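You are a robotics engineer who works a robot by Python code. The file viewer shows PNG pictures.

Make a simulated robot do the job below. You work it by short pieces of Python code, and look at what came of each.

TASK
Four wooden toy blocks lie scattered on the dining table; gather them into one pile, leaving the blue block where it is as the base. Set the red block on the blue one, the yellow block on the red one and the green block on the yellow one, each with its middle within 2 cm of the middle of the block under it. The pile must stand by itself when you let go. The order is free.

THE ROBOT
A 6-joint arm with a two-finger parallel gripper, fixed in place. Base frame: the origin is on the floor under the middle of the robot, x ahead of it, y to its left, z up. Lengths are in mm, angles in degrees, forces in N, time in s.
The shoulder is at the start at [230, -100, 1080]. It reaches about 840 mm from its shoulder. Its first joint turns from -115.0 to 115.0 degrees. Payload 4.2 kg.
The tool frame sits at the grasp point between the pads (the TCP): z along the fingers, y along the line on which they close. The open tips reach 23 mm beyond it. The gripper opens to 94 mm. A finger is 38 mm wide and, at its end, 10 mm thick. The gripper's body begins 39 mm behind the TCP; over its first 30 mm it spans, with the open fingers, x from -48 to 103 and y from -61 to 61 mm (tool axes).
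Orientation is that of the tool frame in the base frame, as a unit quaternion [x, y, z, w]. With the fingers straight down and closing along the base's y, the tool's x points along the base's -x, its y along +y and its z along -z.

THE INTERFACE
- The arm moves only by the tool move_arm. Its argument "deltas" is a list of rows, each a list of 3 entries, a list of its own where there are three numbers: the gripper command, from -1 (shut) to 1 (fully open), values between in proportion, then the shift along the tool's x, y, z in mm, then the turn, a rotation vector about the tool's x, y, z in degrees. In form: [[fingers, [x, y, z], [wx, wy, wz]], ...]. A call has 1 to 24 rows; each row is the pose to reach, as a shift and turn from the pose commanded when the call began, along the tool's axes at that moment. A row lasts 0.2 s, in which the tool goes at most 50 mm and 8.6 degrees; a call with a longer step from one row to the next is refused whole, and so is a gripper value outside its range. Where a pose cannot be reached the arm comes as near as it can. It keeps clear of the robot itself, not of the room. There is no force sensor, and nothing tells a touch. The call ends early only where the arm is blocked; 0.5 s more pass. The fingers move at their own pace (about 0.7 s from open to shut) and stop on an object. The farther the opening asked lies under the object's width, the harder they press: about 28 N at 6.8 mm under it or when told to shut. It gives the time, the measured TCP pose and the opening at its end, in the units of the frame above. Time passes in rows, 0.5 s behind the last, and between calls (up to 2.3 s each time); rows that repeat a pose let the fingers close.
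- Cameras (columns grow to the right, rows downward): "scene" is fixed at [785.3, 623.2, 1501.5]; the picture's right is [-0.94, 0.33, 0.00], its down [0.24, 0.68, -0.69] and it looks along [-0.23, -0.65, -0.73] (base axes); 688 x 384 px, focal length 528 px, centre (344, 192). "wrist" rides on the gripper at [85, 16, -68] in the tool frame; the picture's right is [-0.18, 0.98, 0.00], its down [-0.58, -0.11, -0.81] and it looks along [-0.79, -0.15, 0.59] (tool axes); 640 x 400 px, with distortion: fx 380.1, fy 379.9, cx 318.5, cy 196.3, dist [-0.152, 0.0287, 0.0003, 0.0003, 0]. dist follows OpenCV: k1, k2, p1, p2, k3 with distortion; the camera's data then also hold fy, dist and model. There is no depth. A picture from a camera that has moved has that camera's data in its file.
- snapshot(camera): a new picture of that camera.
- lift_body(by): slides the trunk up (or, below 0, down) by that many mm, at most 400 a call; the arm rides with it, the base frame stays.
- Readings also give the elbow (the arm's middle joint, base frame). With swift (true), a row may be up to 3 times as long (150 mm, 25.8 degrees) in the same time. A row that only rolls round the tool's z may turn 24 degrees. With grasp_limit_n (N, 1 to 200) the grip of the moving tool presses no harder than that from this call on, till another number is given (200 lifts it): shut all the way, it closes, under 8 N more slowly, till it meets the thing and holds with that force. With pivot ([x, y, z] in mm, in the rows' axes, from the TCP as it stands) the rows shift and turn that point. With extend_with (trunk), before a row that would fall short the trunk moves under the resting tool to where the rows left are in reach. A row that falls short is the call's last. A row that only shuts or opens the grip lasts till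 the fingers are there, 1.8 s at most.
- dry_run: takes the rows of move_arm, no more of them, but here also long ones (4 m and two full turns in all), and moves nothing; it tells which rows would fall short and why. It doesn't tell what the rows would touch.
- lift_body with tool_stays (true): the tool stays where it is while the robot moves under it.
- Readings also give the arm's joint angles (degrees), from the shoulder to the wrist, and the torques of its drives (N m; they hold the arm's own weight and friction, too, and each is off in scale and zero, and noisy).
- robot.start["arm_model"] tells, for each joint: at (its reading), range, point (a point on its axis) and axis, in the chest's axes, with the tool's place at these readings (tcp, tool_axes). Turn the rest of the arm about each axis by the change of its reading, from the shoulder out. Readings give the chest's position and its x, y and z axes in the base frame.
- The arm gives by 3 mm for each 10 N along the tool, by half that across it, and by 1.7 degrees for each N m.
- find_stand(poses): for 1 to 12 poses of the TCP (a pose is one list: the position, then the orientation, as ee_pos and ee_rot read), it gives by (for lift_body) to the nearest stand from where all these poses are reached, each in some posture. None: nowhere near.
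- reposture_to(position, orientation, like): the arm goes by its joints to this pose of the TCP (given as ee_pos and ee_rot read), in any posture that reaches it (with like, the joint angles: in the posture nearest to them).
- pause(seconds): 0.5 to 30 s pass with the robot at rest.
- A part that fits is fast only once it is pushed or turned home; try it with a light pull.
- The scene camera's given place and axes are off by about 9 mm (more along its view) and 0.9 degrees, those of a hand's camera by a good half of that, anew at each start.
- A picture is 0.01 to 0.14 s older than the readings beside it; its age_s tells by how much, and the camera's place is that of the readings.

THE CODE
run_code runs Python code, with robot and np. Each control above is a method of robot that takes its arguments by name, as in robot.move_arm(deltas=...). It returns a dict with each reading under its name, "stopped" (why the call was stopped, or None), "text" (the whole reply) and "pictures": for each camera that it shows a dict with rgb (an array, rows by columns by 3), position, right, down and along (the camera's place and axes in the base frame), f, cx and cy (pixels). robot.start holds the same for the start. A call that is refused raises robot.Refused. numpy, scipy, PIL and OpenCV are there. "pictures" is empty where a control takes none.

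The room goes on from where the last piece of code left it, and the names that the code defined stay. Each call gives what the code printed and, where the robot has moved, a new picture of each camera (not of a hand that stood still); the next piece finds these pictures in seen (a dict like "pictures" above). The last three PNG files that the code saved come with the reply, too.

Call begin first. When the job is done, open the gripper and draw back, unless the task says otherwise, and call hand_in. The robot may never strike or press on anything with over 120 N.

Request:
begin()

```text
The code runs in /workdir/runs/start0.
clock: 0.0
ee_pos: [389.3, 290.8, 1074.5]
ee_rot: [0.0, 1.0, 0.0, 0.0]
gripper_width: 94.1
joint angles: [-67.8, 18.8, 0.0, 106.1, 0.0, 55.1, 67.8]
joint torques: [0.93, -13.84, -0.79, -6.34, 0.03, 0.17, -0.04]
elbow: [285.3, 34.7, 1400.4]
trunk travel left (down, up): [-675.0, 315.0]
chest position: [229.9, 0.0, 1080.0]
chest axes: [[1.0, 0.0, 0.0], [0.0, 1.0, 0.0], [0.0, 0.0, 1.0]]
at 0 s; pictures: scene, wrist
```

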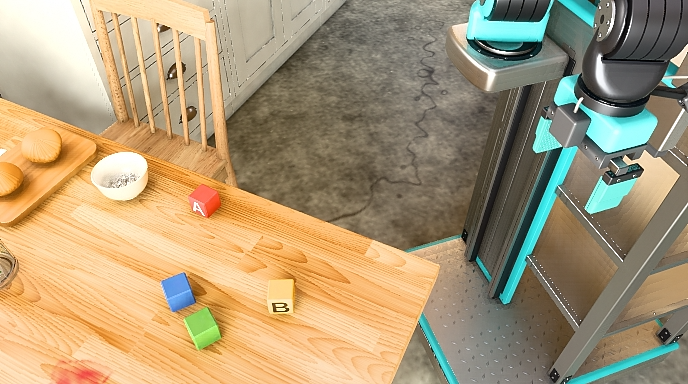

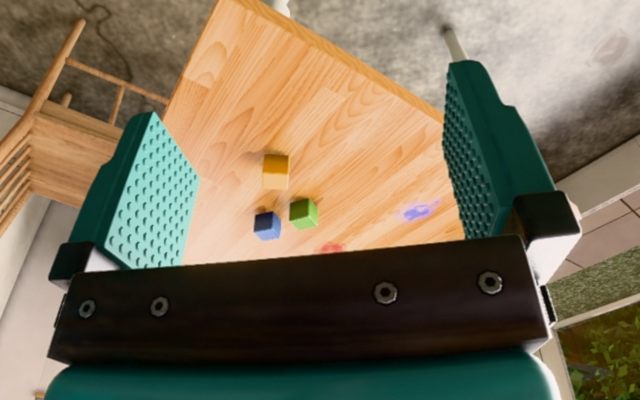

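```python
import cv2, json
from PIL import Image
s=robot.start
for k,v in s.items():
    if k=='pictures':
        for c,p in v.items():
            print(c,{a:(b if a!='rgb' else b.shape) for a,b in p.items()})
    else: print(k,v)
im=Image.fromarray(s['pictures']['scene']['rgb'])
im.crop((130,160,330,370)).resize((1000,1050),Image.LANCZOS).save('a.png')
im=Image.fromarray(s['pictures']['wrist']['rgb'])
im.crop((220,130,360,270)).resize((980,980),Image.LANCZOS).save('b.png')
```

```text
stopped None
text clock: 0.0
ee_pos: [389.3, 290.8, 1074.5]
ee_rot: [0.0, 1.0, 0.0, 0.0]
gripper_width: 94.1
joint angles: [-67.8, 18.8, 0.0, 106.1, 0.0, 55.1, 67.8]
joint torques: [0.93, -13.84, -0.79, -6.34, 0.03, 0.17, -0.04]
elbow: [285.3, 34.7, 1400.4]
trunk travel left (down, up): [-675.0, 315.0]
chest position: [229.9, 0.0, 1080.0]
chest axes: [[1.0, 0.0, 0.0], [0.0, 1.0, 0.0], [0.0, 0.0, 1.0]]
clock 0.0
ee_pos [389.3, 290.8, 1074.5]
ee_rot [0.0, 1.0, 0.0, 0.0]
gripper_width 94.1
joint angles [-67.8, 18.8, 0.0, 106.1, 0.0, 55.1, 67.8]
joint torques [0.93, -13.84, -0.79, -6.34, 0.03, 0.17, -0.04]
elbow [285.3, 34.7, 1400.4]
trunk travel left (down, up) [-675.0, 315.0]
chest position [229.9, 0.0, 1080.0]
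chest axes [[1.0, 0.0, 0.0], [0.0, 1.0, 0.0], [0.0, 0.0, 1.0]]
scene {'position': array([ 785.3,  623.2, 1501.5]), 'right': array([-0.9426,  0.3339,  0.    ]), 'down': array([ 0.2425,  0.6847, -0.6873]), 'along': array([-0.2295, -0.6479, -0.7263]), 'f': 527.5, 'cx': 344.0, 'cy': 192.0, 'age_s': 0.097, 'rgb': (384, 688, 3)}
wrist {'position': array([ 303.9,  308.1, 1144.4]), 'right': array([ 1.831e-01,  9.831e-01, -1.000e-04]), 'down': array([ 0.5821, -0.1084,  0.8059]), 'along': array([ 0.7922, -0.1477, -0.5922]), 'f': 380.1, 'cx': 318.5, 'cy': 196.3, 'fy': 379.9, 'dist': array([-0.152 ,  0.0287,  0.0003,  0.0003,  0.    ]), 'model': 'radial', 'age_s': 0.098, 'rgb': (400, 640, 3)}
arm_model {'at': [-67.78, 18.8, 0.0, 106.12, 0.0, 55.07, 67.78], 'range': [[-112.0, 112.0], [-18.0, 155.0], [0.0, 0.0], [2.0, 147.0], [-84.0, 84.0], [-115.0, 115.0], [-172.0, 172.0]], 'point': [[0.0, -100.0, -99.9], [0.0, -100.0, 0.1], [12.7, -68.7, 99.4], [55.6, 36.4, 319.4], [136.2, 233.4, 215.3], [159.7, 291.2, 171.8], [159.7, 291.2, 101.8]], 'axis': [[0.0, 0.0, -1.0], [-0.9258, 0.3781, 0.0], [0.0, 0.0, 0.0], [-0.9258, 0.3781, 0.0], [-0.2164, -0.53, -0.8199], [-0.9258, 0.3781, 0.0], [0.0, 0.0, -1.0]], 'slides': [False, False, False, False, False, False, False], 'tcp': [159.7, 291.2, -5.2], 'tool_axes': [[-1.0, -0.0001, 0.0], [-0.0001, 1.0, 0.0], [0.0, 0.0, -1.0]]}
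at 0 s; pictures: a.png, b.png
```

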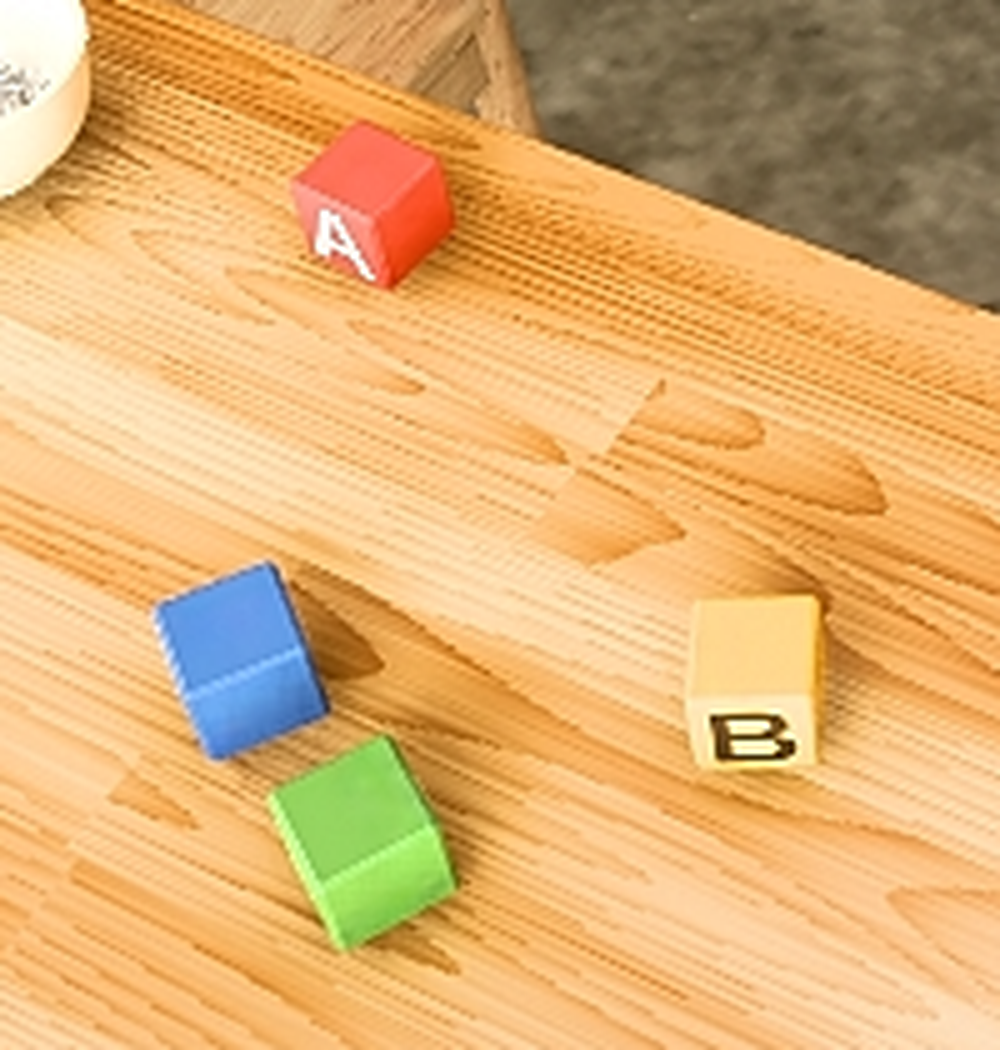

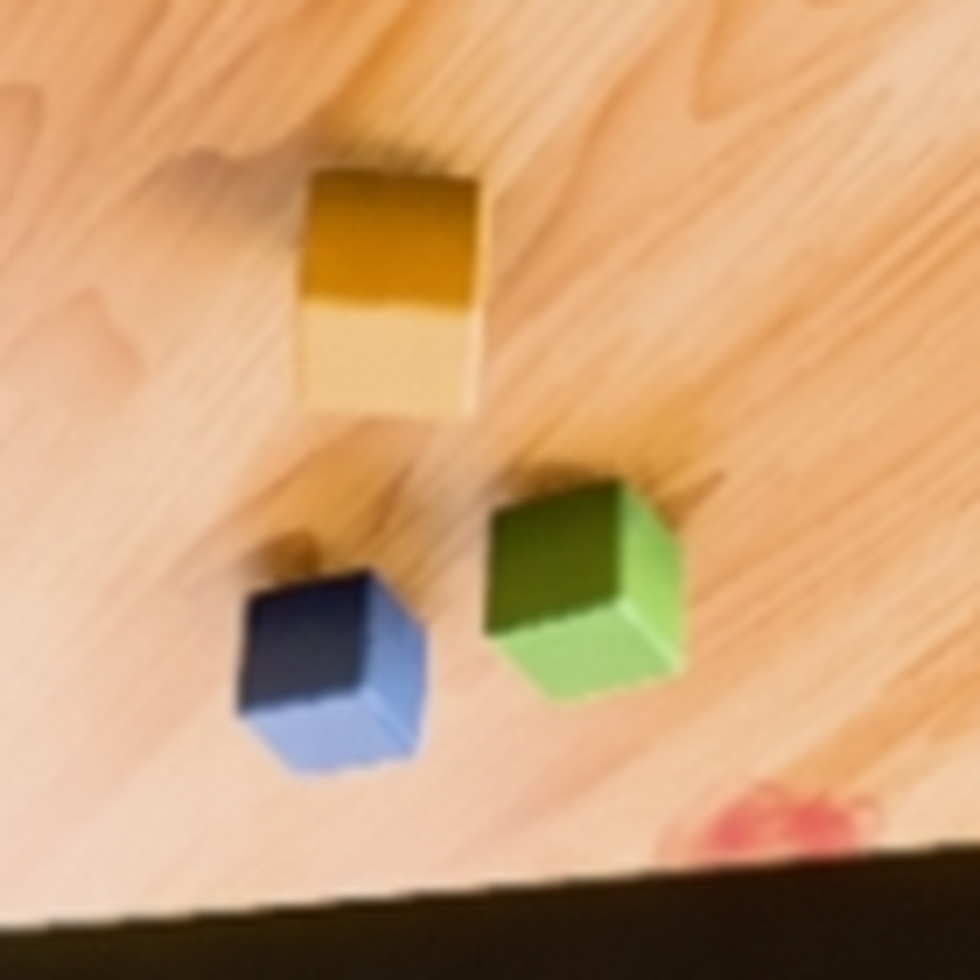

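```python
from scipy.spatial.transform import Rotation as Rot
from scipy.optimize import least_squares
def ray(p,u,v):
    if 'dist' in p:
        K=np.array([[p['f'],0,p['cx']],[0,p['fy'],p['cy']],[0,0,1.]])
        x,y=cv2.undistortPointsIter(np.array([[[u,v]]],float),K,np.array(p['dist']),None,None,(3,100,1e-9))[0,0]
    else: x,y=(u-p['cx'])/p['f'],(v-p['cy'])/p['f']
    d=x*np.array(p['right'])+y*np.array(p['down'])+np.array(p['along'])
    return np.array(p['position'],float),d/np.linalg.norm(d)
def proj(p,P):
    P=np.atleast_2d(P)-np.array(p['position'])
    x=P@p['right']/(P@p['along']);y=P@p['down']/(P@p['along'])
    if 'dist' in p:
        k1,k2,p1,p2,k3=p['dist'];r=x*x+y*y;g=1+k1*r+k2*r*r+k3*r**3
        x,y=x*g+2*p1*x*y+p2*(r+2*x*x),y*g+p1*(r+2*y*y)+2*p2*x*y
    return np.stack([x*p['f']+p['cx'],y*p.get('fy',p['f'])+p['cy']],1)
def onz(p,u,v,z):
    o,d=ray(p,u,v);return o+d*(z-o[2])/d[2]
def tri(rs):
    A=np.zeros((3,3));b=np.zeros(3)
    for o,d in rs:
        M=np.eye(3)-np.outer(d,d);A+=M;b+=M@o
    P=np.linalg.solve(A,b)
    return P,[round(float(np.linalg.norm(np.cross(P-o,d))),1) for o,d in rs]
np.set_printoptions(precision=1,suppress=True)
S0=s['pictures']['scene'];W0=s['pictures']['wrist']
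sc={'y':[(697,600),(818,595),(815,697),(688,695)],'b':[(155,605),(272,562),(305,648),(187,695)],'g':[(268,795),(388,733),(432,822),(315,885)],'r':[(362,120),(440,165),(375,218),(292,180)]}
sc={k:np.array(v)/5+[130,160]-0.5 for k,v in sc.items()}
wr={'y':[(298,408),(300,298),(478,305),(472,418)],'b':[(297,775),(238,712),(362,688),(418,757)],'g':[(555,703),(487,635),(620,600),(686,670)]}
wr={k:np.array(v)/7+[220,130]-0.5 for k,v in wr.items()}
for k in wr:
    for a,b in zip(sc[k],wr[k]): print(k,*tri([ray(S0,*a),ray(W0,*b)]))
for k in sc:
    P=np.array([onz(S0,*a,790) for a in sc[k]]);print(k,P.mean(0),np.linalg.norm(P-np.roll(P,1,0),axis=1),[round(np.degrees(np.arctan2(d[1],d[0]))%90) for d in P-np.roll(P,1,0)])
```

```text
y [738.6 137.  793.7] [3.2, 3.2]
y [701.8 148.8 794.7] [3.4, 3.4]
y [712.6 183.9 793.2] [3.4, 3.4]
y [749.4 172.2 794.4] [4.6, 4.6]
b [901.7  82.7 790.6] [6.2, 6.2]
b [864.2  79.  792.1] [5.7, 5.7]
b [858.9 114.4 791.5] [5.3, 5.3]
b [895.9 119.1 791.2] [5.3, 5.3]
g [877.1 161.2 789.7] [4.8, 4.8]
g [839.3 152.9 791.6] [4.6, 4.6]
g [831.8 187.6 790.6] [5.1, 5.1]
g [867.7 196.8 789.9] [5.5, 5.5]
y [725.7 153.5 790. ] [35.3 38.8 37.9 39.7] [72, 73, 73, 69]
b [881.3  90.8 790. ] [37.9 37.9 37.  37.5] [9, 6, 8, 8]
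g [855.1 168.5 790. ] [35.9 38.9 35.8 37.3] [15, 14, 12, 14]
r [808. -95. 790.] [36.9 40.6 32.8 39. ] [38, 35, 34, 41]
at 0 s; pictures: none, as the robot has not moved
```

```python
R0=Rot.from_quat([0,1,0,0])
def ori(yaw,lean): # lean>0: fingers point outward (along yaw direction)
    return Rot.from_euler('z',yaw,degrees=True)*Rot.from_euler('y',-lean,degrees=True)*R0
print(ori(0,10).apply([0,0,1])*100)
cmd={'p':np.array(s['ee_pos'],float),'R':Rot.from_quat(s['ee_rot']),'g':1.0}
def gval(w): return float(np.clip(w/47.0-1,-1,1))
def rows_to(p,R,g,step=30,astep=6,ease=True):
    dp=cmd['R'].inv().apply(np.array(p,float)-cmd['p']);dr=(cmd['R'].inv()*R).as_rotvec(degrees=True)
    n=max(1,int(np.ceil(max(np.linalg.norm(dp)/step,np.linalg.norm(dr)/astep))))
    ts=np.arange(1,n+1)/n
    if ease and n>=2:
        n=int(np.ceil(n*1.5));t=np.arange(1,n+1)/n;ts=3*t*t-2*t**3
    return [[g,(dp*t).tolist(),(dr*t).tolist()] for t in ts]
def rep(r):
    R=Rot.from_quat(r['ee_rot'])
    print('t',r['clock'],'stopped',r['stopped'],'pos',r['ee_pos'],'err',np.array(r['ee_pos'])-cmd['p'],'rerr',(R*cmd['R'].inv()).as_rotvec(degrees=True),'w',r['gripper_width'],'\n  q',r['joint angles'],'tau',r['joint torques'],'chest',r['chest position'][2])
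def go(p,R=None,g=None,step=30,astep=6,hold=1,**kw):
    global last
    R=cmd['R'] if R is None else R; g=cmd['g'] if g is None else g
    rows=rows_to(p,R,g,step,astep);rows+= [rows[-1]]*hold
    if len(rows)>24:
        mid=(cmd['p']+np.array(p))/2;Rm=cmd['R']*Rot.from_rotvec((cmd['R'].inv()*R).as_rotvec()/2)
        go(mid,Rm,g,step,astep,0,**kw);return go(p,R,g,step,astep,hold,**kw)
    r=robot.move_arm(deltas=rows,**kw);last=r
    cmd.update(p=np.array(p,float),R=R,g=g);rep(r)
    if r['stopped']: print(r['text']);raise RuntimeError('stopped')
    return r
def dry(p,R):
    dp=cmd['R'].inv().apply(np.array(p,float)-cmd['p']);dr=(cmd['R'].inv()*R).as_rotvec(degrees=True)
    print(p,robot.dry_run(deltas=[[cmd['g'],dp.tolist(),dr.tolist()]])['text'])
for l in (0,8,12):
    for p,y in (([855,168,782],14),([881,91,820],8),([881,91,930],8)):
        print(l,p,robot.find_stand(poses=[p+ori(y,l).as_quat().tolist()])['text'])
dry([790,110,880],ori(10,0))
for u,v in [(438,265),(393,383),(0,99),(232,187),(120,185),(0,265)]: print(u,v,onz(S0,u,v,752))
```

```text
[ 17.4   0.  -98.5]
0 [855, 168, 782] by: None
0 [881, 91, 820] by: None
0 [881, 91, 930] by: None
8 [855, 168, 782] by: None
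8 [881, 91, 820] by: None
8 [881, 91, 930] by: None
12 [855, 168, 782] by: None
12 [881, 91, 820] by: None
12 [881, 91, 930] by: None
[790, 110, 880] every row is in reach
438 265 [453.2 172.8 752. ]
393 383 [609.1 339.6 752. ]
0 99 [1209.4 -598.5  752. ]
232 187 [ 752.3 -132.   752. ]
120 185 [ 960.4 -211.6  752. ]
0 265 [1167.4  -80.2  752. ]
at 0 s; pictures: scene, wrist
```

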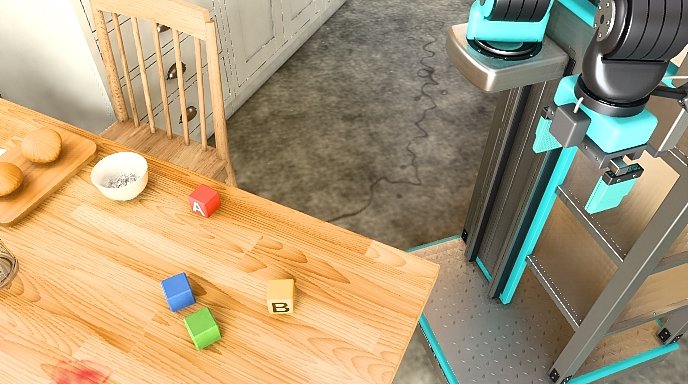

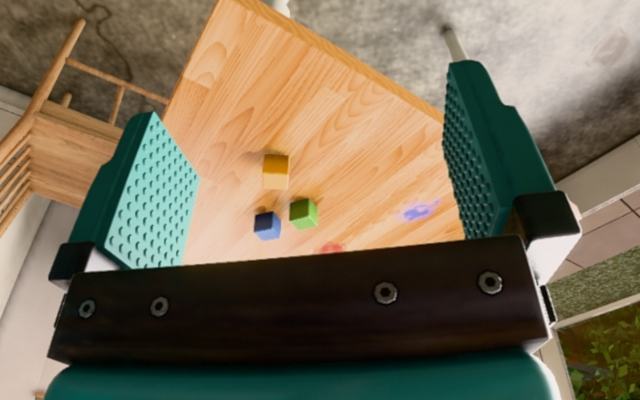

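```python
for l in (12,15,18,22,26,30):
    for p,y in (([855,168,782],14),([881,91,820],8),([881,91,930],8)):
        print(l,p,robot.find_stand(poses=[p+ori(y,l).as_quat().tolist()])['text'])
for l in (0,8,12,16,20):
    print(l);dry([855,168,782],ori(14,l));dry([881,91,900],ori(8,l))
```

```text
12 [855, 168, 782] by: None
12 [881, 91, 820] by: None
12 [881, 91, 930] by: None
15 [855, 168, 782] by: None
15 [881, 91, 820] by: None
15 [881, 91, 930] by: None
18 [855, 168, 782] by: -100.0
18 [881, 91, 820] by: -100.0
18 [881, 91, 930] by: 0.0
22 [855, 168, 782] by: -100.0
22 [881, 91, 820] by: -100.0
22 [881, 91, 930] by: 0.0
26 [855, 168, 782] by: -100.0
26 [881, 91, 820] by: -100.0
26 [881, 91, 930] by: 0.0
30 [855, 168, 782] by: -100.0
30 [881, 91, 820] by: -100.0
30 [881, 91, 930] by: 0.0
0
[855, 168, 782] would fall short: row 1 (row 1: the arm is stretched; short by 36.0 mm and 1.0 degrees; no clear posture reaches the last pose from here; it does with the tool turned by [7.0, -29.0, 0.0] degrees about the base axes; with extend_with the robot looks for a place from which the rows are in reach)
[881, 91, 900] would fall short: row 1 (row 1: the arm is stretched; short by 20.0 mm and 0.0 degrees; no clear posture reaches the last pose from here; it does with the tool turned by [24.0, -18.0, 0.0] degrees about the base axes; with extend_with the robot looks for a place from which the rows are in reach)
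8
[855, 168, 782] would fall short: row 1 (row 1: the arm is stretched; short by 6.0 mm and 0.0 degrees; the last pose is in reach with the trunk moved by -50.0 mm; with extend_with the robot looks for a place from which the rows are in reach)
[881, 91, 900] every row is in reach
12
[855, 168, 782] every row is in reach
[881, 91, 900] every row is in reach
16
[855, 168, 782] every row is in reach
[881, 91, 900] every row is in reach
20
[855, 168, 782] every row is in reach
[881, 91, 900] every row is in reach
at 0 s; pictures: scene, wrist
```

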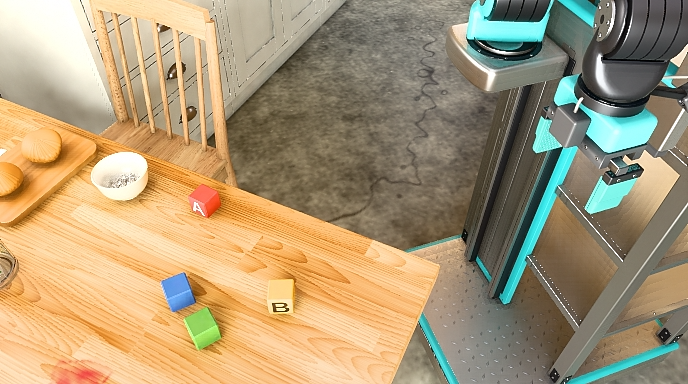

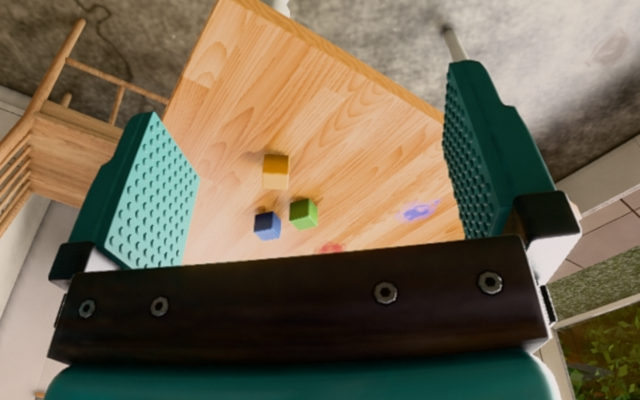

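```python
views=[]
def snap(name=None):
    w=robot.snapshot(camera='wrist');p=w['pictures']['wrist']
    p=dict(p);p['ee_pos']=np.array(last['ee_pos']);p['ee_rot']=np.array(last['ee_rot'])
    views.append(p)
    if name: Image.fromarray(p['rgb']).resize((1280,800),Image.LANCZOS).save(name)
    return p
go([620,190,1000],ori(0,0))
r=robot.lift_body(by=-70);cmd['p']=cmd['p']+[0,0,-70];last=r;rep(r)
go([660,160,900],ori(-5,0))
snap('a.png')
```

```text
t 3.4 stopped None pos [622.6, 190.9, 999.5] err [ 2.6  0.9 -0.5] rerr [0. 0. 0.] w 94.1 
  q [-36.5, 34.1, 0.0, 96.0, 0.0, 50.0, 36.5] tau [0.47, -17.14, -0.79, -6.14, 0.11, 0.26, -0.02] chest 1080.0
t 4.8 stopped None pos [621.8, 190.3, 930.9] err [1.8 0.3 0.9] rerr [0. 0. 0.] w 94.1 
  q [-36.5, 34.0, 0.0, 95.9, 0.0, 50.1, 36.5] tau [0.77, -17.49, -0.79, -5.82, -0.02, 0.08, -0.03] chest 1010.1
t 5.9 stopped None pos [660.6, 158.5, 901.4] err [ 0.6 -1.5  1.4] rerr [ 0.1  0.2 -0. ] w 94.1 
  q [-30.9, 38.9, 0.0, 93.1, -0.1, 48.1, 36.1] tau [0.64, -18.94, -0.9, -5.72, 0.11, 0.08, -0.09] chest 1010.1
at 6 s; pictures: scene, wrist, a.png
```

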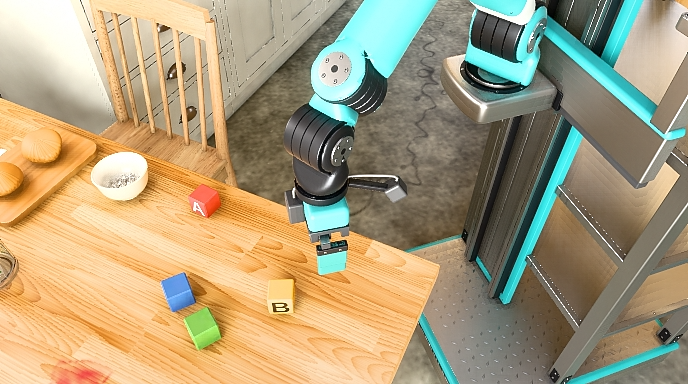

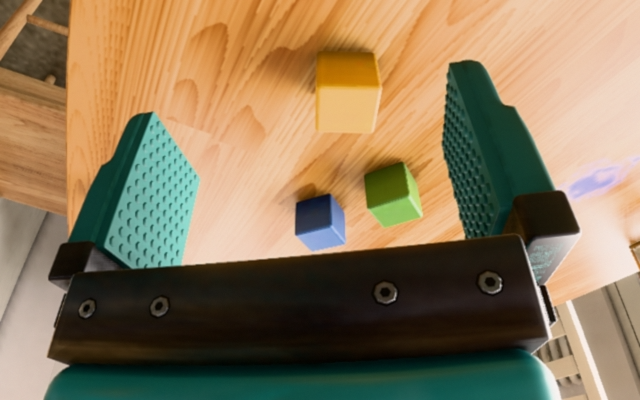

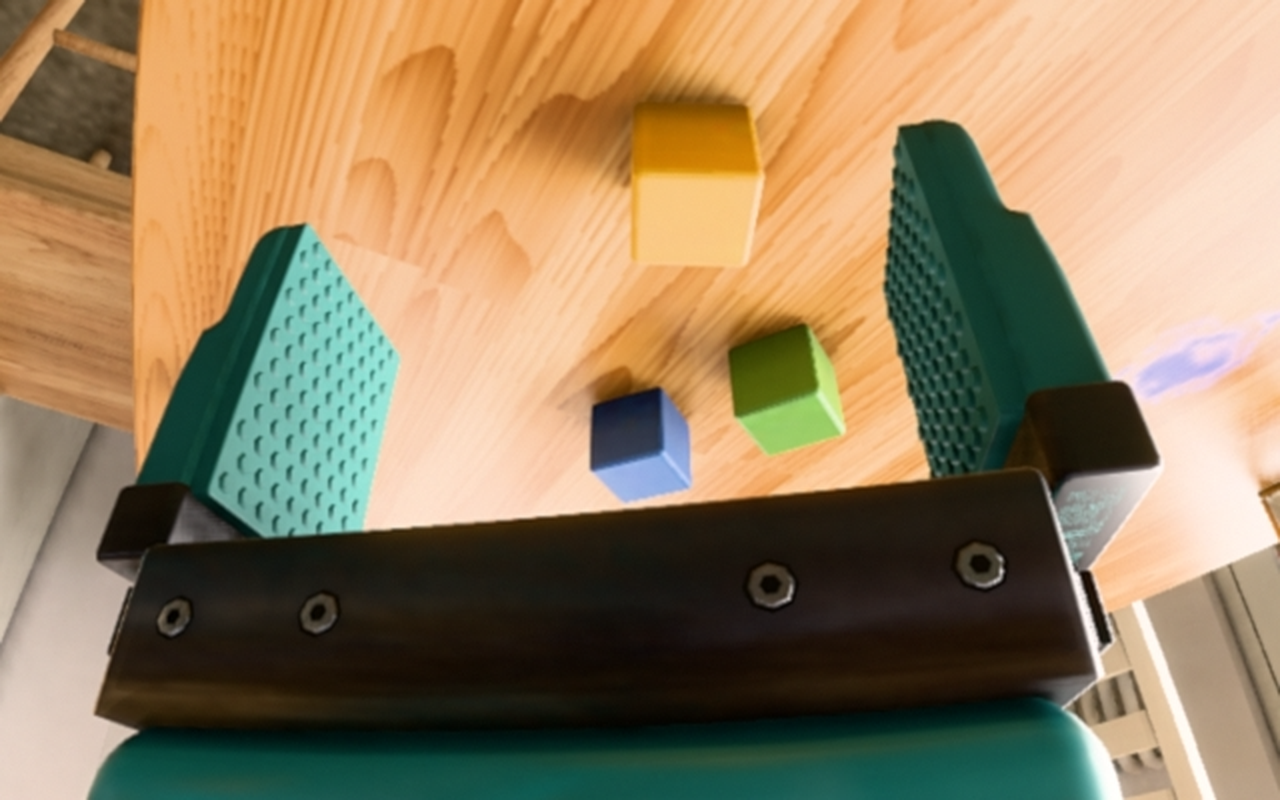

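```python
for z in (850,950,1050): print('chair top right',onz(S0,212,15,z))
go([790,130,870],ori(5,0));snap('a.png')
go([810,70,870],ori(45,0));snap('b.png')
go([790,190,870],ori(-40,0));snap('c.png')
```

```text
chair top right [ 686.7 -640.2  850. ]
chair top right [ 701.9 -446.2  950. ]
chair top right [ 717.  -252.3 1050. ]
t 8.2 stopped None pos [791.9, 130.7, 869.2] err [ 1.9  0.7 -0.8] rerr [-0.1 -0.   0. ] w 94.1 
  q [-22.3, 58.1, 0.0, 60.4, 0.2, 61.5, 17.2] tau [0.29, -23.21, -0.81, -6.64, -0.01, 0.09, 0.02] chest 1010.1
t 10.6 stopped None pos [812.6, 69.6, 869.0] err [ 2.6 -0.4 -1. ] rerr [0.1 0.  0. ] w 94.1 
  q [-16.1, 58.2, 0.0, 60.2, -0.5, 61.5, -28.4] tau [0.86, -22.56, -0.84, -6.84, 0.02, 0.24, -0.05] chest 1010.1
t 15.5 stopped None pos [792.1, 190.7, 870.8] err [2.1 0.7 0.8] rerr [ 0.1 -0.   0.1] w 94.1 
  q [-27.4, 64.0, 0.0, 48.1, 0.0, 67.9, 67.2] tau [0.77, -23.86, -0.92, -6.6, 0.11, 0.07, -0.04] chest 1010.1
at 16 s; pictures: scene, wrist, a.png, b.png, c.png
```

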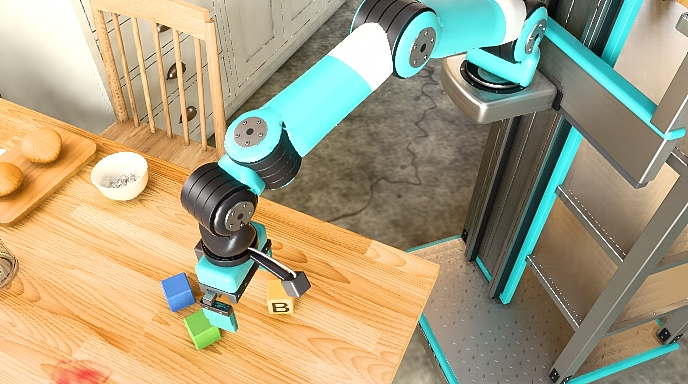

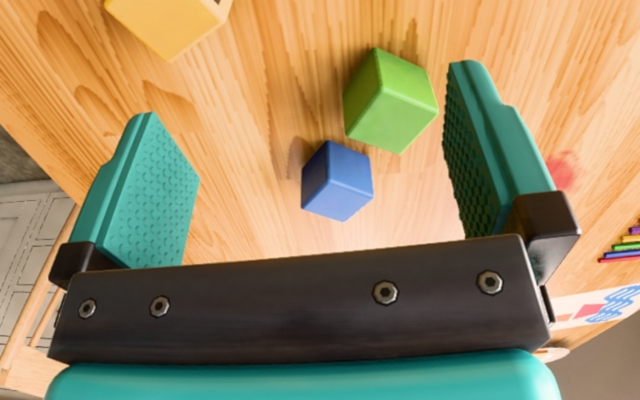

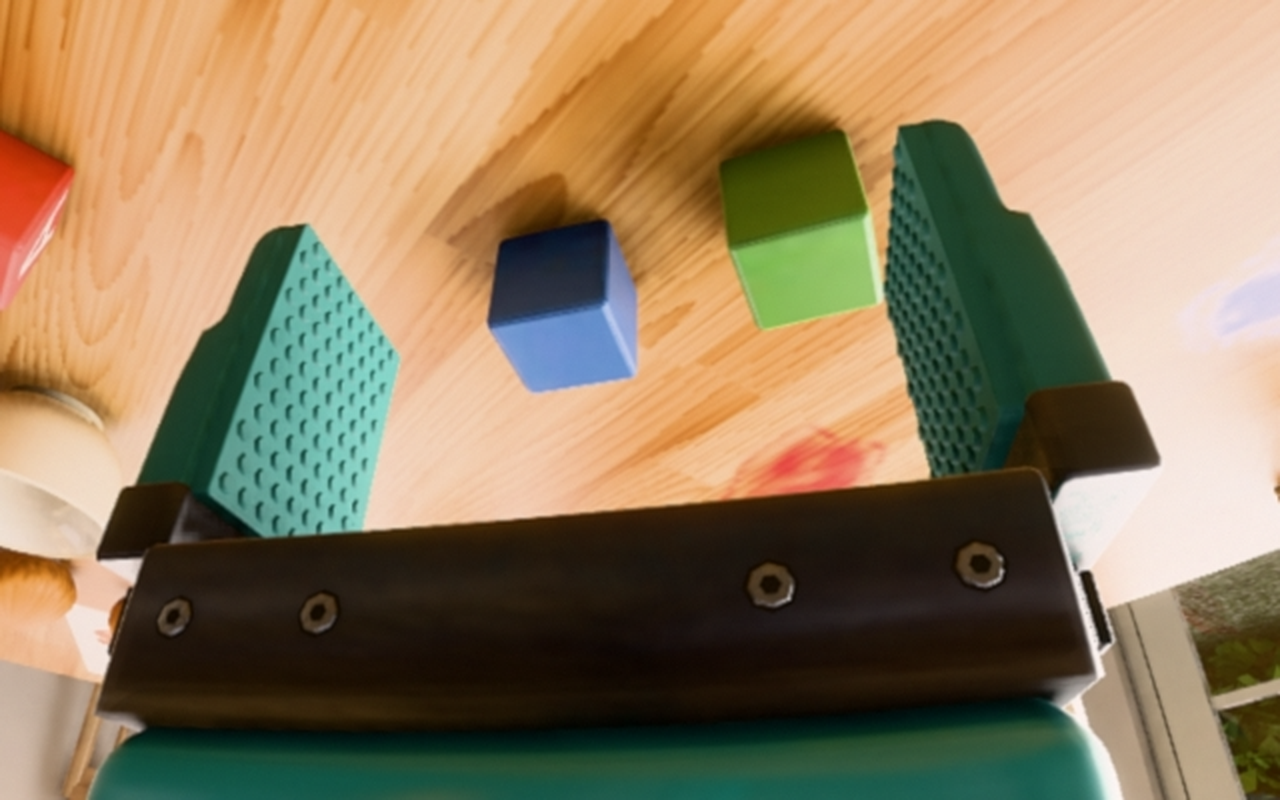

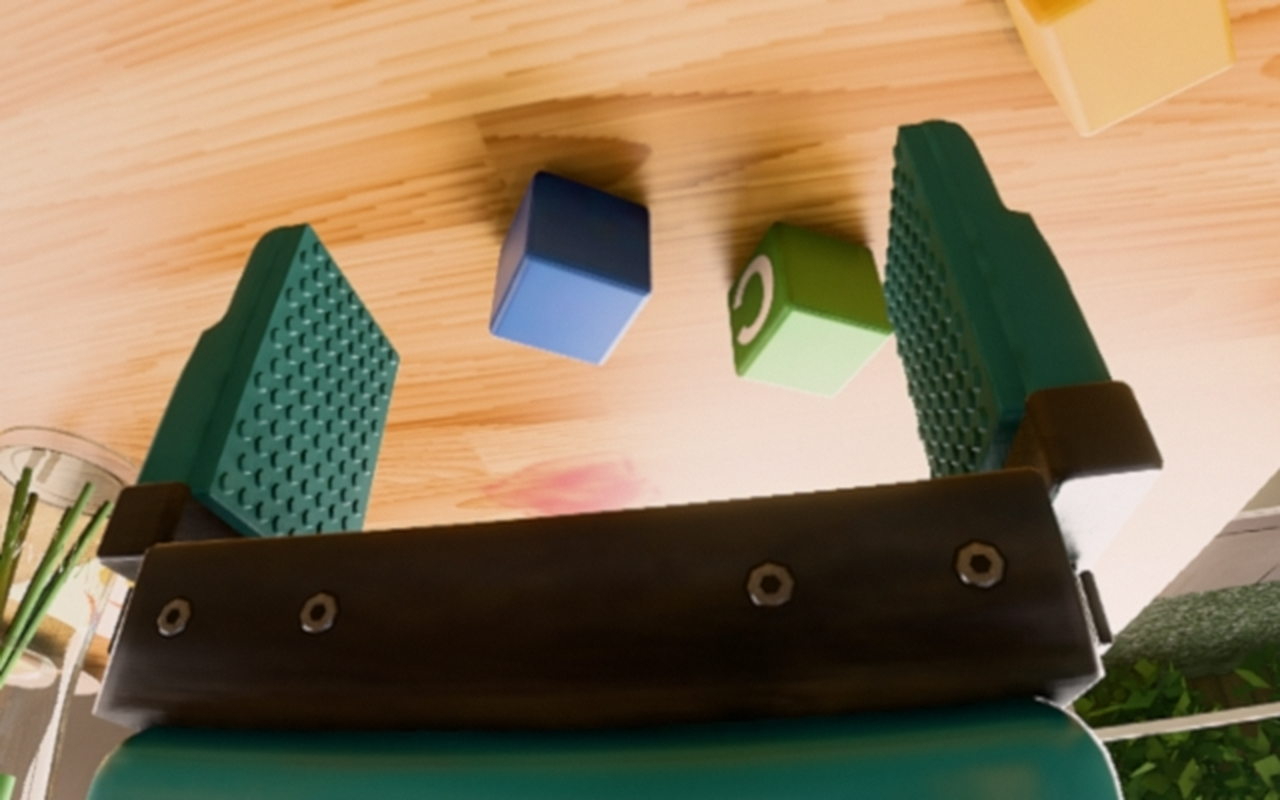

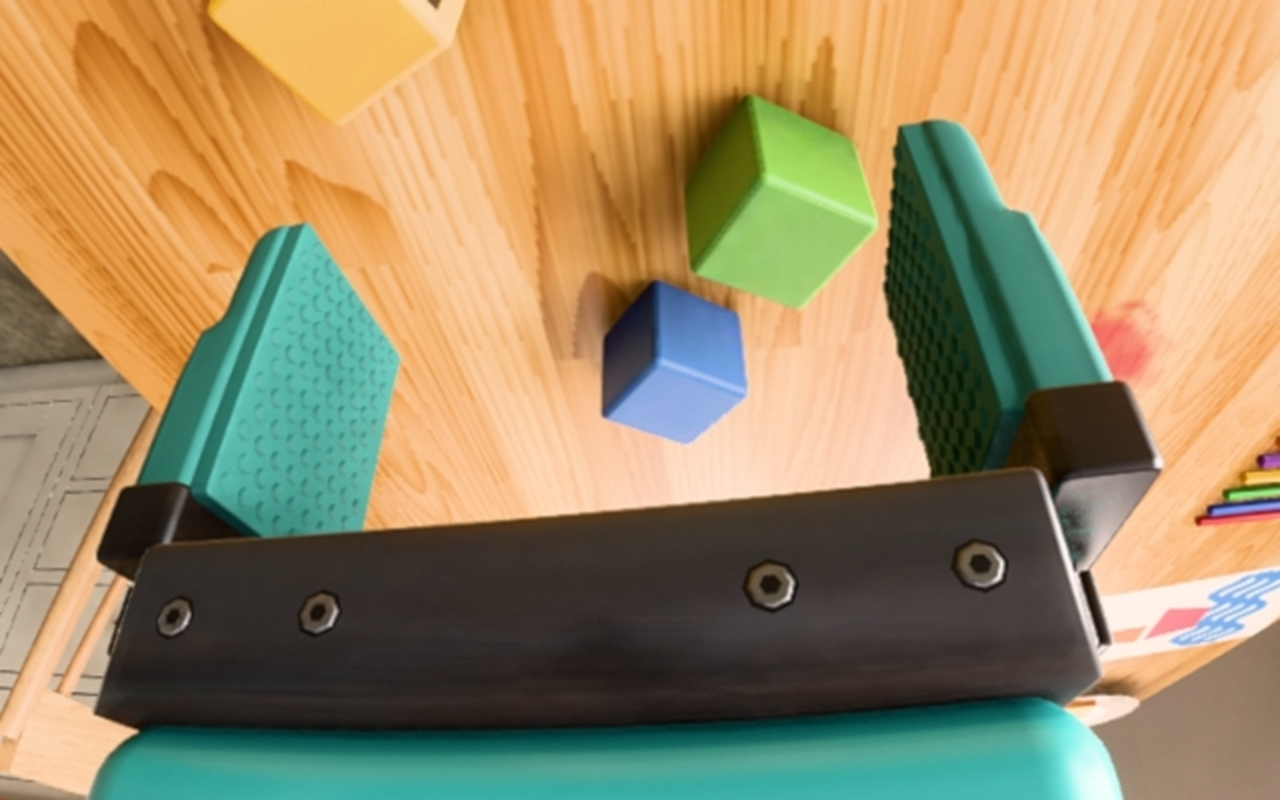

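```python
obs=[]
def add(vi,k,d,scale=2):
    for c,uv in d.items(): obs.append((vi,k,c,(np.array(uv)+0.5)/scale-0.5))
add(0,'y',{'b--':(636,103),'b-+':(748,104),'t--':(630,172),'t-+':(764,174),'t+-':(633,263),'t++':(748,267)})
add(0,'b',{'b--':(592,405),'b-+':(660,387),'t--':(590,470),'t-+':(667,452),'t+-':(625,502),'t++':(692,487),'b++':(689,428)})
add(0,'g',{'b--':(728,350),'b-+':(806,323),'t--':(735,418),'t-+':(821,390),'t+-':(768,456),'t++':(846,432)})
add(1,'b',{'b--':(500,241),'b-+':(609,218),'t--':(487,325),'t-+':(608,303),'t+-':(529,393),'t++':(637,376),'b++':(637,290)})
add(1,'g',{'b--':(719,162),'b-+':(845,128),'t--':(729,249),'t-+':(870,213),'t+-':(760,330),'t++':(882,302)})
add(2,'b',{'b--':(538,170),'b-+':(650,207),'t--':(526,255),'t-+':(652,293),'t+-':(489,333),'t++':(602,365)})
add(2,'g',{'b--':(776,221),'b-+':(868,248),'t--':(789,305),'t-+':(894,333),'t+-':(738,376),'t++':(833,397),'b+-':(728,296)})
add(2,'y',{'t+-':(1086,138),'t++':(1236,64)})
add(3,'b',{'b-+':(656,279),'b--':(603,342),'b++':(739,313),'t-+':(659,358),'t--':(601,416),'t++':(748,392),'t+-':(688,445)})
add(3,'g',{'b-+':(750,94),'b--':(685,187),'b++':(850,140),'t-+':(766,177),'t--':(691,272),'t++':(879,224),'t+-':(799,310)})
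add(3,'y',{'t+-':(338,126),'t--':(207,12),'t++':(447,44)})
def corr(p,c):
    M=np.array([p['right'],p['down'],p['along']]).T
    q=dict(p);q['position']=np.array(p['position'])+M@c[:3]
    M2=M@Rot.from_rotvec(c[3:],degrees=True).as_matrix()
    q['right'],q['down'],q['along']=M2.T
    return q
def corner(b,c,z0,a,h):
    su=1 if c[1]=='+' else -1;sv=1 if c[2]=='+' else -1
    t=np.radians(b[2]);u=np.array([np.cos(t),np.sin(t)]);v=np.array([-u[1],u[0]])
    return np.r_[b[:2]+a/2*(su*u+sv*v),z0+(h if c[0]=='t' else 0)]
init={'y':[726,153,-18],'b':[881,91,8],'g':[855,168,14]}
def fit():
    ks=list(init)
    def res(x):
        c=x[:6];z0,a,h=x[6:9];B={k:x[9+3*i:12+3*i] for i,k in enumerate(ks)}
        V={i:corr(views[i],c) for i in set(o[0] for o in obs)}
        r=[(proj(V[vi],corner(B[k],cn,z0,a,h))[0]-uv) for vi,k,cn,uv in obs]
        return np.r_[np.ravel(r),c[:3]/3,c[3:]/0.35]
    x0=np.r_[np.zeros(6),752,38,38,np.ravel([init[k] for k in ks])]
    o=least_squares(res,x0);x=o.x
    sd=np.sqrt(np.diag(np.linalg.inv(o.jac.T@o.jac)))
    print('rms',np.sqrt(np.mean(o.fun[:-6]**2)),'cam',x[:6].round(2).tolist(),'z0,a,h',x[6:9],'sd',sd[:12])
    B={k:x[9+3*i:12+3*i] for i,k in enumerate(ks)};print(B)
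    return x[:6],x[6:9],B
CC,Z,B=fit()
```

```text
rms 7.232520583754818 cam [3.47, 1.92, 3.73, -2.48, 0.34, -0.37] z0,a,h [769.1  34.1  35.1] sd [0.5 2.4 1.8 0.1 0.1 0.1 3.1 0.2 0.3 0.5 0.3 0.4]
{'y': array([737.2, 162.1,  -0.3]), 'b': array([885.6, 103.5,   9.7]), 'g': array([858.7, 174. ,  15.7])}
at 16 s; pictures: none, as the robot has not moved
```

```python
for vi,k,cn,uv in obs:
    print(vi,k,cn,proj(corr(views[vi],CC),corner(B[k],cn,*Z))[0]-uv, onz(views[vi],*uv,791 if cn[0]=='t' else 753))
for v in views: print(v['position'],v['ee_pos'],v['ee_rot'].round(3).tolist(),v['along'].round(3).tolist())
```

```text
0 y b-- [-1.4  5.8] [709.1 144.5 753. ]
0 y b-+ [-3.  -6.2] [718.9 179.4 753. ]
0 y t-- [1.2 8.5] [707.6 143.2 791. ]
0 y t-+ [-5.6 -4.2] [718.4 180.5 791. ]
0 y t+- [13.9  3.2] [742.7 134.1 791. ]
0 y t++ [10.2 -8.2] [754.4 169.9 791. ]
0 b b-- [ 1.  -1.8] [864.8  78.2 753. ]
0 b b-+ [-0.5 -1.2] [859.5 114.2 753. ]
0 b t-- [ 0.7 -2.2] [863.6  79.1 791. ]
0 b t-+ [-3.5 -0.9] [857.8 117.2 791. ]
0 b t+- [-0.6 -3.2] [897.8  85.9 791. ]
0 b t++ [-1.7 -2.3] [891.9 121.2 791. ]
0 b b++ [-1.4 -4.1] [897.6 119.9 753. ]
0 g b-- [-0.3 -0.5] [840.8 150.4 753. ]
0 g b-+ [-2.6  0.5] [831.6 186.4 753. ]
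0 g t-- [-1.  -0.5] [839.5 150.9 791. ]
0 g t-+ [-4.8  1.7] [829.3 187.6 791. ]
0 g t+- [-1.4 -2. ] [873.5 160.3 791. ]
0 g t++ [-3.6 -0.2] [863.2 195.8 791. ]
1 b b-- [-0.6 -1.6] [869.1  77.3 753. ]
1 b b-+ [-2.6 -0.7] [863.1 114.2 753. ]
1 b t-- [-0.9  0.5] [867.8  78.1 791. ]
1 b t-+ [-4.   1.4] [862.  115.1 791. ]
1 b t+- [ 0.1 -1.2] [902.7  83.4 791. ]
1 b t++ [-2.2 -0.4] [896.9 119.9 791. ]
1 b b++ [-1.9 -0.3] [896.8 119.9 753. ]
1 g b-- [ 1.6 -1.7] [844.6 149.4 753. ]
1 g b-+ [-0.4 -1.4] [835.3 185.9 753. ]
1 g t-- [ 1.1 -0. ] [844.2 149.5 791. ]
1 g t-+ [-0.9  1.1] [834.6 185.5 791. ]
1 g t+- [ 1.3 -0.7] [877.9 158.6 791. ]
1 g t++ [0.7 0.1] [868.6 193.6 791. ]
2 b b-- [ 2.8 -0.5] [873.2  75.6 753. ]
2 b b-+ [ 1.3 -0.1] [866.3 111.7 753. ]
2 b t-- [3.7 2.2] [872.3  75.  791. ]
2 b t-+ [1.2 1.7] [865.6 111.2 791. ]
2 b t+- [3.1 0.9] [906.8  80.6 791. ]
2 b t++ [ 1.3 -0.5] [901. 117. 791.]
2 g b-- [ 4.4 -0.9] [848.1 148.1 753. ]
2 g b-+ [ 5.8 -0.7] [838.9 181.5 753. ]
2 g t-- [5.3 1.5] [847.4 146.5 791. ]
2 g t-+ [4.  0.3] [838.1 181.6 791. ]
2 g t+- [ 3.9 -0.4] [881.4 156.1 791. ]
2 g t++ [ 3.7 -0.9] [872.2 190.3 791. ]
2 g b+- [ 4.5 -3.2] [883.8 157.7 753. ]
2 y t+- [  1.3 -41.4] [762. 165. 791.]
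2 y t++ [-37.   38.2] [727.2 175.5 791. ]
3 b b-+ [1.3 2.3] [858.7 117.9 753. ]
3 b b-- [ 3.1 -1.8] [865.1  79.5 753. ]
3 b b++ [1.3 2. ] [893.3 123.9 753. ]
3 b t-+ [0.7 5.9] [856.5 120.8 791. ]
3 b t-- [3.  2.4] [861.9  84.2 791. ]
3 b t++ [1.  4.4] [890.9 126.  791. ]
3 b t+- [1.8 0.6] [897.7  89.4 791. ]
3 g b-+ [0.1 4.2] [831.6 189.2 753. ]
3 g b-- [2.5 2.8] [839.6 153.7 753. ]
3 g b++ [3.1 4.1] [864.6 197.7 753. ]
3 g t-+ [-0.8  7.7] [831.  189.8 791. ]
3 g t-- [2.3 5.3] [838.9 154.6 791. ]
3 g t++ [1. 7.] [864.3 198.7 791. ]
3 g t+- [2.3 3.6] [873.3 163.4 791. ]
3 y t+- [ 5.8 -5.1] [744.  138.8 791. ]
3 y t-- [-6.4  9.8] [709.3 148.8 791. ]
3 y t++ [-10.3 -24. ] [754.2 172.1 791. ]
[577.  182.1 970.6] [660.6 158.5 901.4] [0.044, 0.999, 0.001, -0.002] [0.775, -0.217, -0.593]
[704.2 139.1 939.1] [791.9 130.7 869.2] [-0.044, 0.999, -0.001, 0.0] [0.804, -0.079, -0.59]
[740.3  20.  939. ] [812.6  69.6 869. ] [-0.383, 0.924, 0.001, 0.0] [0.665, 0.457, -0.59]
[734.2 258.  939.1] [792.1 190.7 870.8] [0.341, 0.94, 0.001, 0.0] [0.514, -0.621, -0.591]
at 16 s; pictures: none, as the robot has not moved
```

```python
obs=[o for o in obs if not(o[0]==2 and o[1]=='y')]
add(2,'y',{'t++':(1086,138),'t-+':(1236,64)})
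CC,Z,B=fit()
def toolpt(v,P): return v['ee_pos']+Rot.from_quat(v['ee_rot']).apply(P)
for c in (np.zeros(6),CC):
    print(proj(corr(views[1],c),toolpt(views[1],[[19,-47,23],[-19,-47,23],[19,47,23],[-19,47,23]]))*2+.5)
print('seen (305,224) (400,357) (899,127) (885,285)')
go([760,60,900],ori(-10,0))
go([750,-60,880],ori(-20,0));snap('a.png')
go([765,-120,850],ori(37,0));snap('b.png')
```

```text
rms 0.9730521637085193 cam [6.13, -1.61, -1.01, -0.07, -0.07, 0.31] z0,a,h [747.6  37.5  37.5] sd [0.6 2.5 1.8 0.1 0.1 0.1 3.2 0.2 0.3 0.5 0.3 0.4]
{'y': array([735.3, 162.6, -16.6]), 'b': array([887.1, 103.3,   8.9]), 'g': array([860.4, 178.8,  14.1])}
[[329.6 212.9]
 [422.3 358. ]
 [937.6 118.9]
 [914.3 297.7]]
[[296.1 226.2]
 [394.6 366.7]
 [894.1 127.9]
 [880.3 304.5]]
seen (305,224) (400,357) (899,127) (885,285)
t 17.4 stopped None pos [760.6, 59.1, 902.5] err [ 0.6 -0.9  2.5] rerr [-0.3 -0.3  0. ] w 94.1 
  q [-16.8, 46.2, 0.0, 78.5, 0.5, 55.2, 26.4] tau [0.29, -20.21, -0.84, -6.56, 0.02, 0.27, -0.01] chest 1010.1
t 19.3 stopped None pos [750.7, -61.4, 880.9] err [ 0.7 -1.4  0.9] rerr [ 0.1 -0.1 -0. ] w 94.1 
  q [-4.2, 43.3, 0.0, 88.9, -0.2, 47.6, 24.5] tau [0.56, -19.71, -0.75, -5.63, 0.0, 0.11, 0.01] chest 1010.1
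t 22.7 stopped None pos [766.1, -120.3, 850.1] err [ 1.1 -0.3  0.1] rerr [0.  0.  0.2] w 94.1 
  q [2.1, 48.5, 0.0, 84.8, 0.0, 46.6, -39.2] tau [1.05, -21.08, -0.83, -5.81, 0.05, 0.25, -0.07] chest 1010.1
at 23 s; pictures: scene, wrist, a.png, b.png
```

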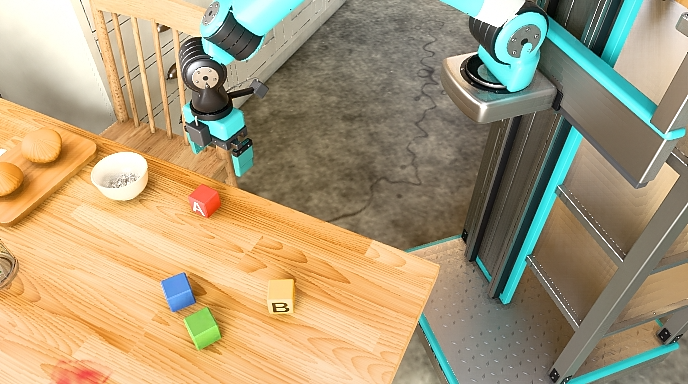

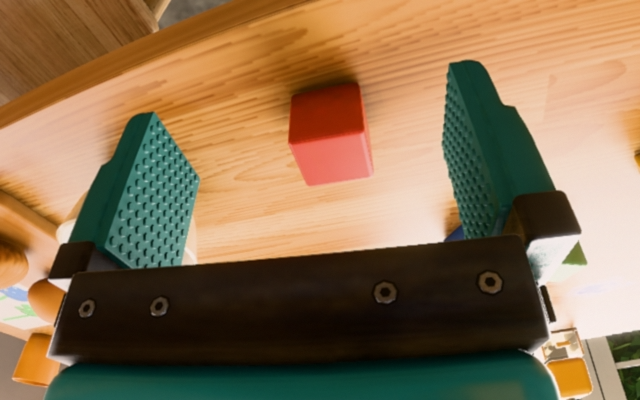

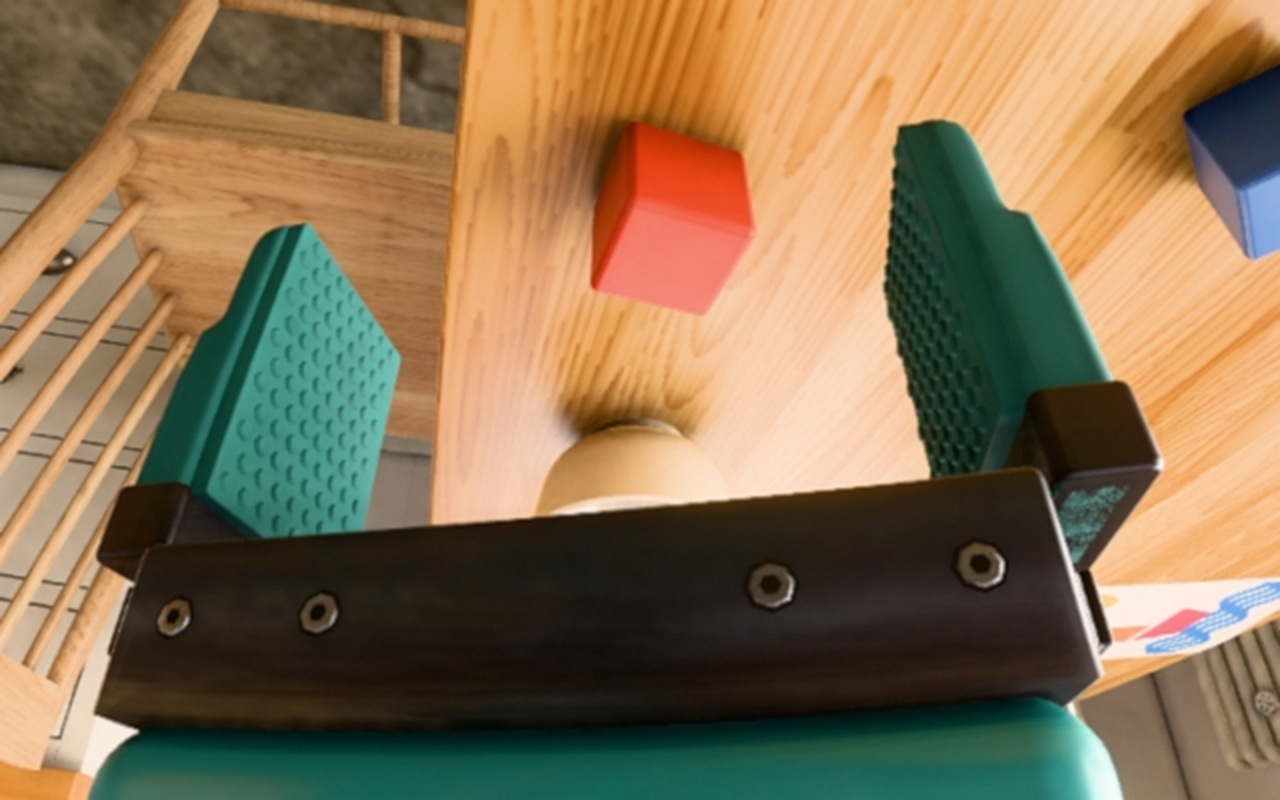

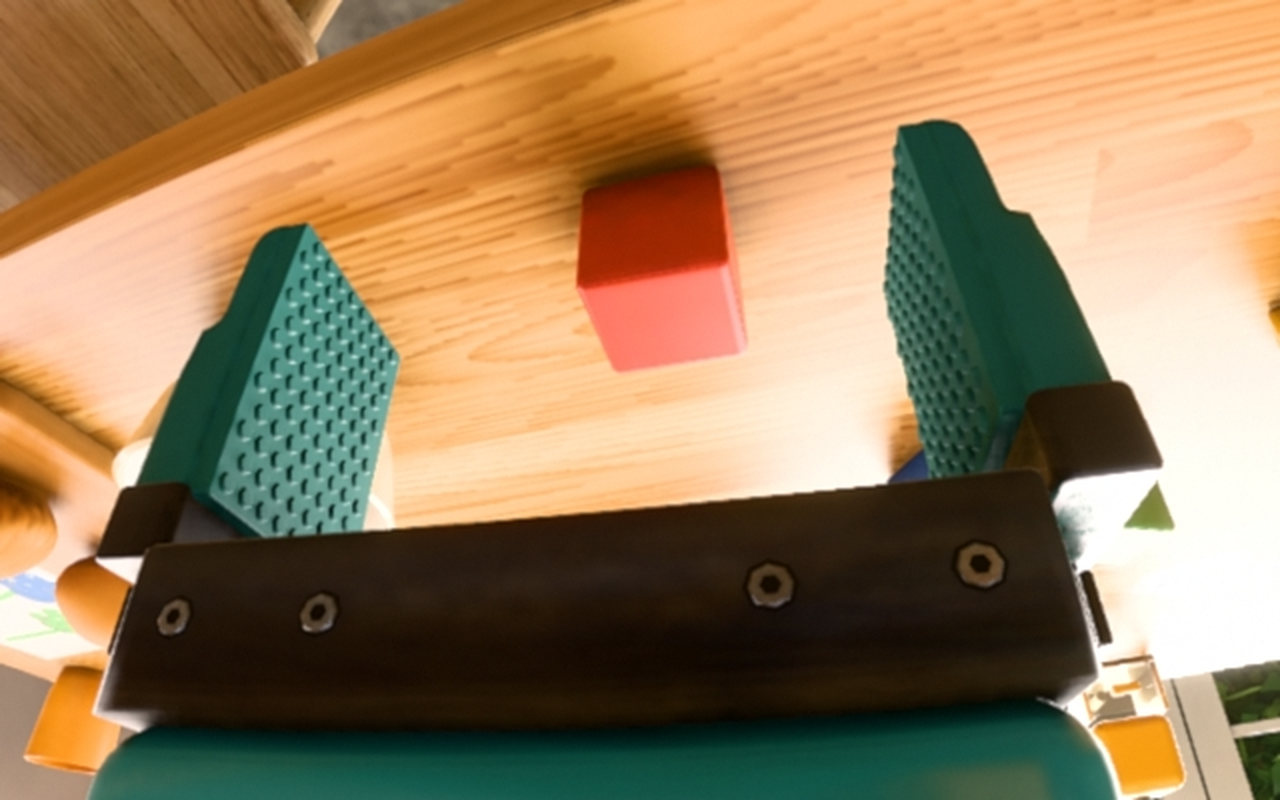

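```python
add(4,'r',{'b-+':(634,121),'t-+':(634,197),'b++':(742,152),'t++':(755,233),'t+-':(706,317),'t--':(591,287),'b--':(594,210)})
add(5,'r',{'b--':(583,191),'b-+':(717,164),'t--':(576,288),'t-+':(730,262),'t+-':(615,373),'t++':(748,352)})
add(4,'b',{'b--':(1183,115),'t--':(1240,188)})
obs=obs[:-2]
init['r']=[812,-85,37]
tips=(np.array([(305,224),(400,357),(899,127),(884,290)])+.5)/2-.5
def fit(usetips=True):
    ks=list(init)
    def res(x):
        c=x[:6];z0,a,h=x[6:9];B={k:x[9+3*i:12+3*i] for i,k in enumerate(ks)}
        V={i:corr(views[i],c) for i in set(o[0] for o in obs)}
        r=[(proj(V[vi],corner(B[k],cn,z0,a,h))[0]-uv) for vi,k,cn,uv in obs]
        w,g,L=x[-3:]
        t=(proj(V[1],toolpt(views[1],[[w,-g,L],[-w,-g,L],[w,g,L],[-w,g,L]]))-tips)*np.array([[1],[1],[1],[.2]])*(0.7 if usetips else 0)
        return np.r_[np.ravel(r),t.ravel(),(w-19)/1.5,(g-47)/.7,(L-23)/.7,c[:3]/3,c[3:]/0.35]
    x0=np.r_[np.zeros(6),752,38,38,np.ravel([init[k] for k in ks]),19,47,23]
    o=least_squares(res,x0);x=o.x
    sd=np.sqrt(np.diag(np.linalg.inv(o.jac.T@o.jac)))
    print('rms',np.sqrt(np.mean(o.fun[:-17]**2)),'cam',x[:6].round(2).tolist(),'z0,a,h',x[6:9],'sd',sd[:12],'tips',x[-3:],o.fun[-17:-9])
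    B={k:x[9+3*i:12+3*i] for i,k in enumerate(ks)};print(B)
    return x[:6],x[6:9],B
fit(False);CC,Z,B=fit()
```

```text
rms 1.0843052983653478 cam [5.03, -2.9, -1.64, 0.06, 0.05, 0.41] z0,a,h [745.2  37.7  37.8] sd [0.5 2.4 1.8 0.1 0.1 0.1 3.1 0.2 0.3 0.4 0.3 0.4] tips [19. 47. 23.] [-0.  0. -0.  0. -0.  0. -0.  0.]
{'y': array([734.1, 162.6, -16.8]), 'b': array([886.9, 102.8,   8.9]), 'g': array([860.1, 178.8,  14.1]), 'r': array([815.9, -80.4,  39.3])}
rms 1.0897570248703834 cam [4.85, -0.05, -3.37, 0.02, 0.09, 0.42] z0,a,h [749.   37.7  37.7] sd [0.4 0.7 0.9 0.1 0.1 0.1 0.9 0.2 0.3 0.4 0.3 0.4] tips [18.4 47.6 23.2] [ 0.5 -0.  -0.5  0.7 -0.6 -0.2 -0.   0.4]
{'y': array([734.3, 162.5, -16.8]), 'b': array([886.9, 102.8,   8.9]), 'g': array([860.1, 178.7,  14.1]), 'r': array([815.9, -80.4,  39.3])}
at 23 s; pictures: none, as the robot has not moved
```

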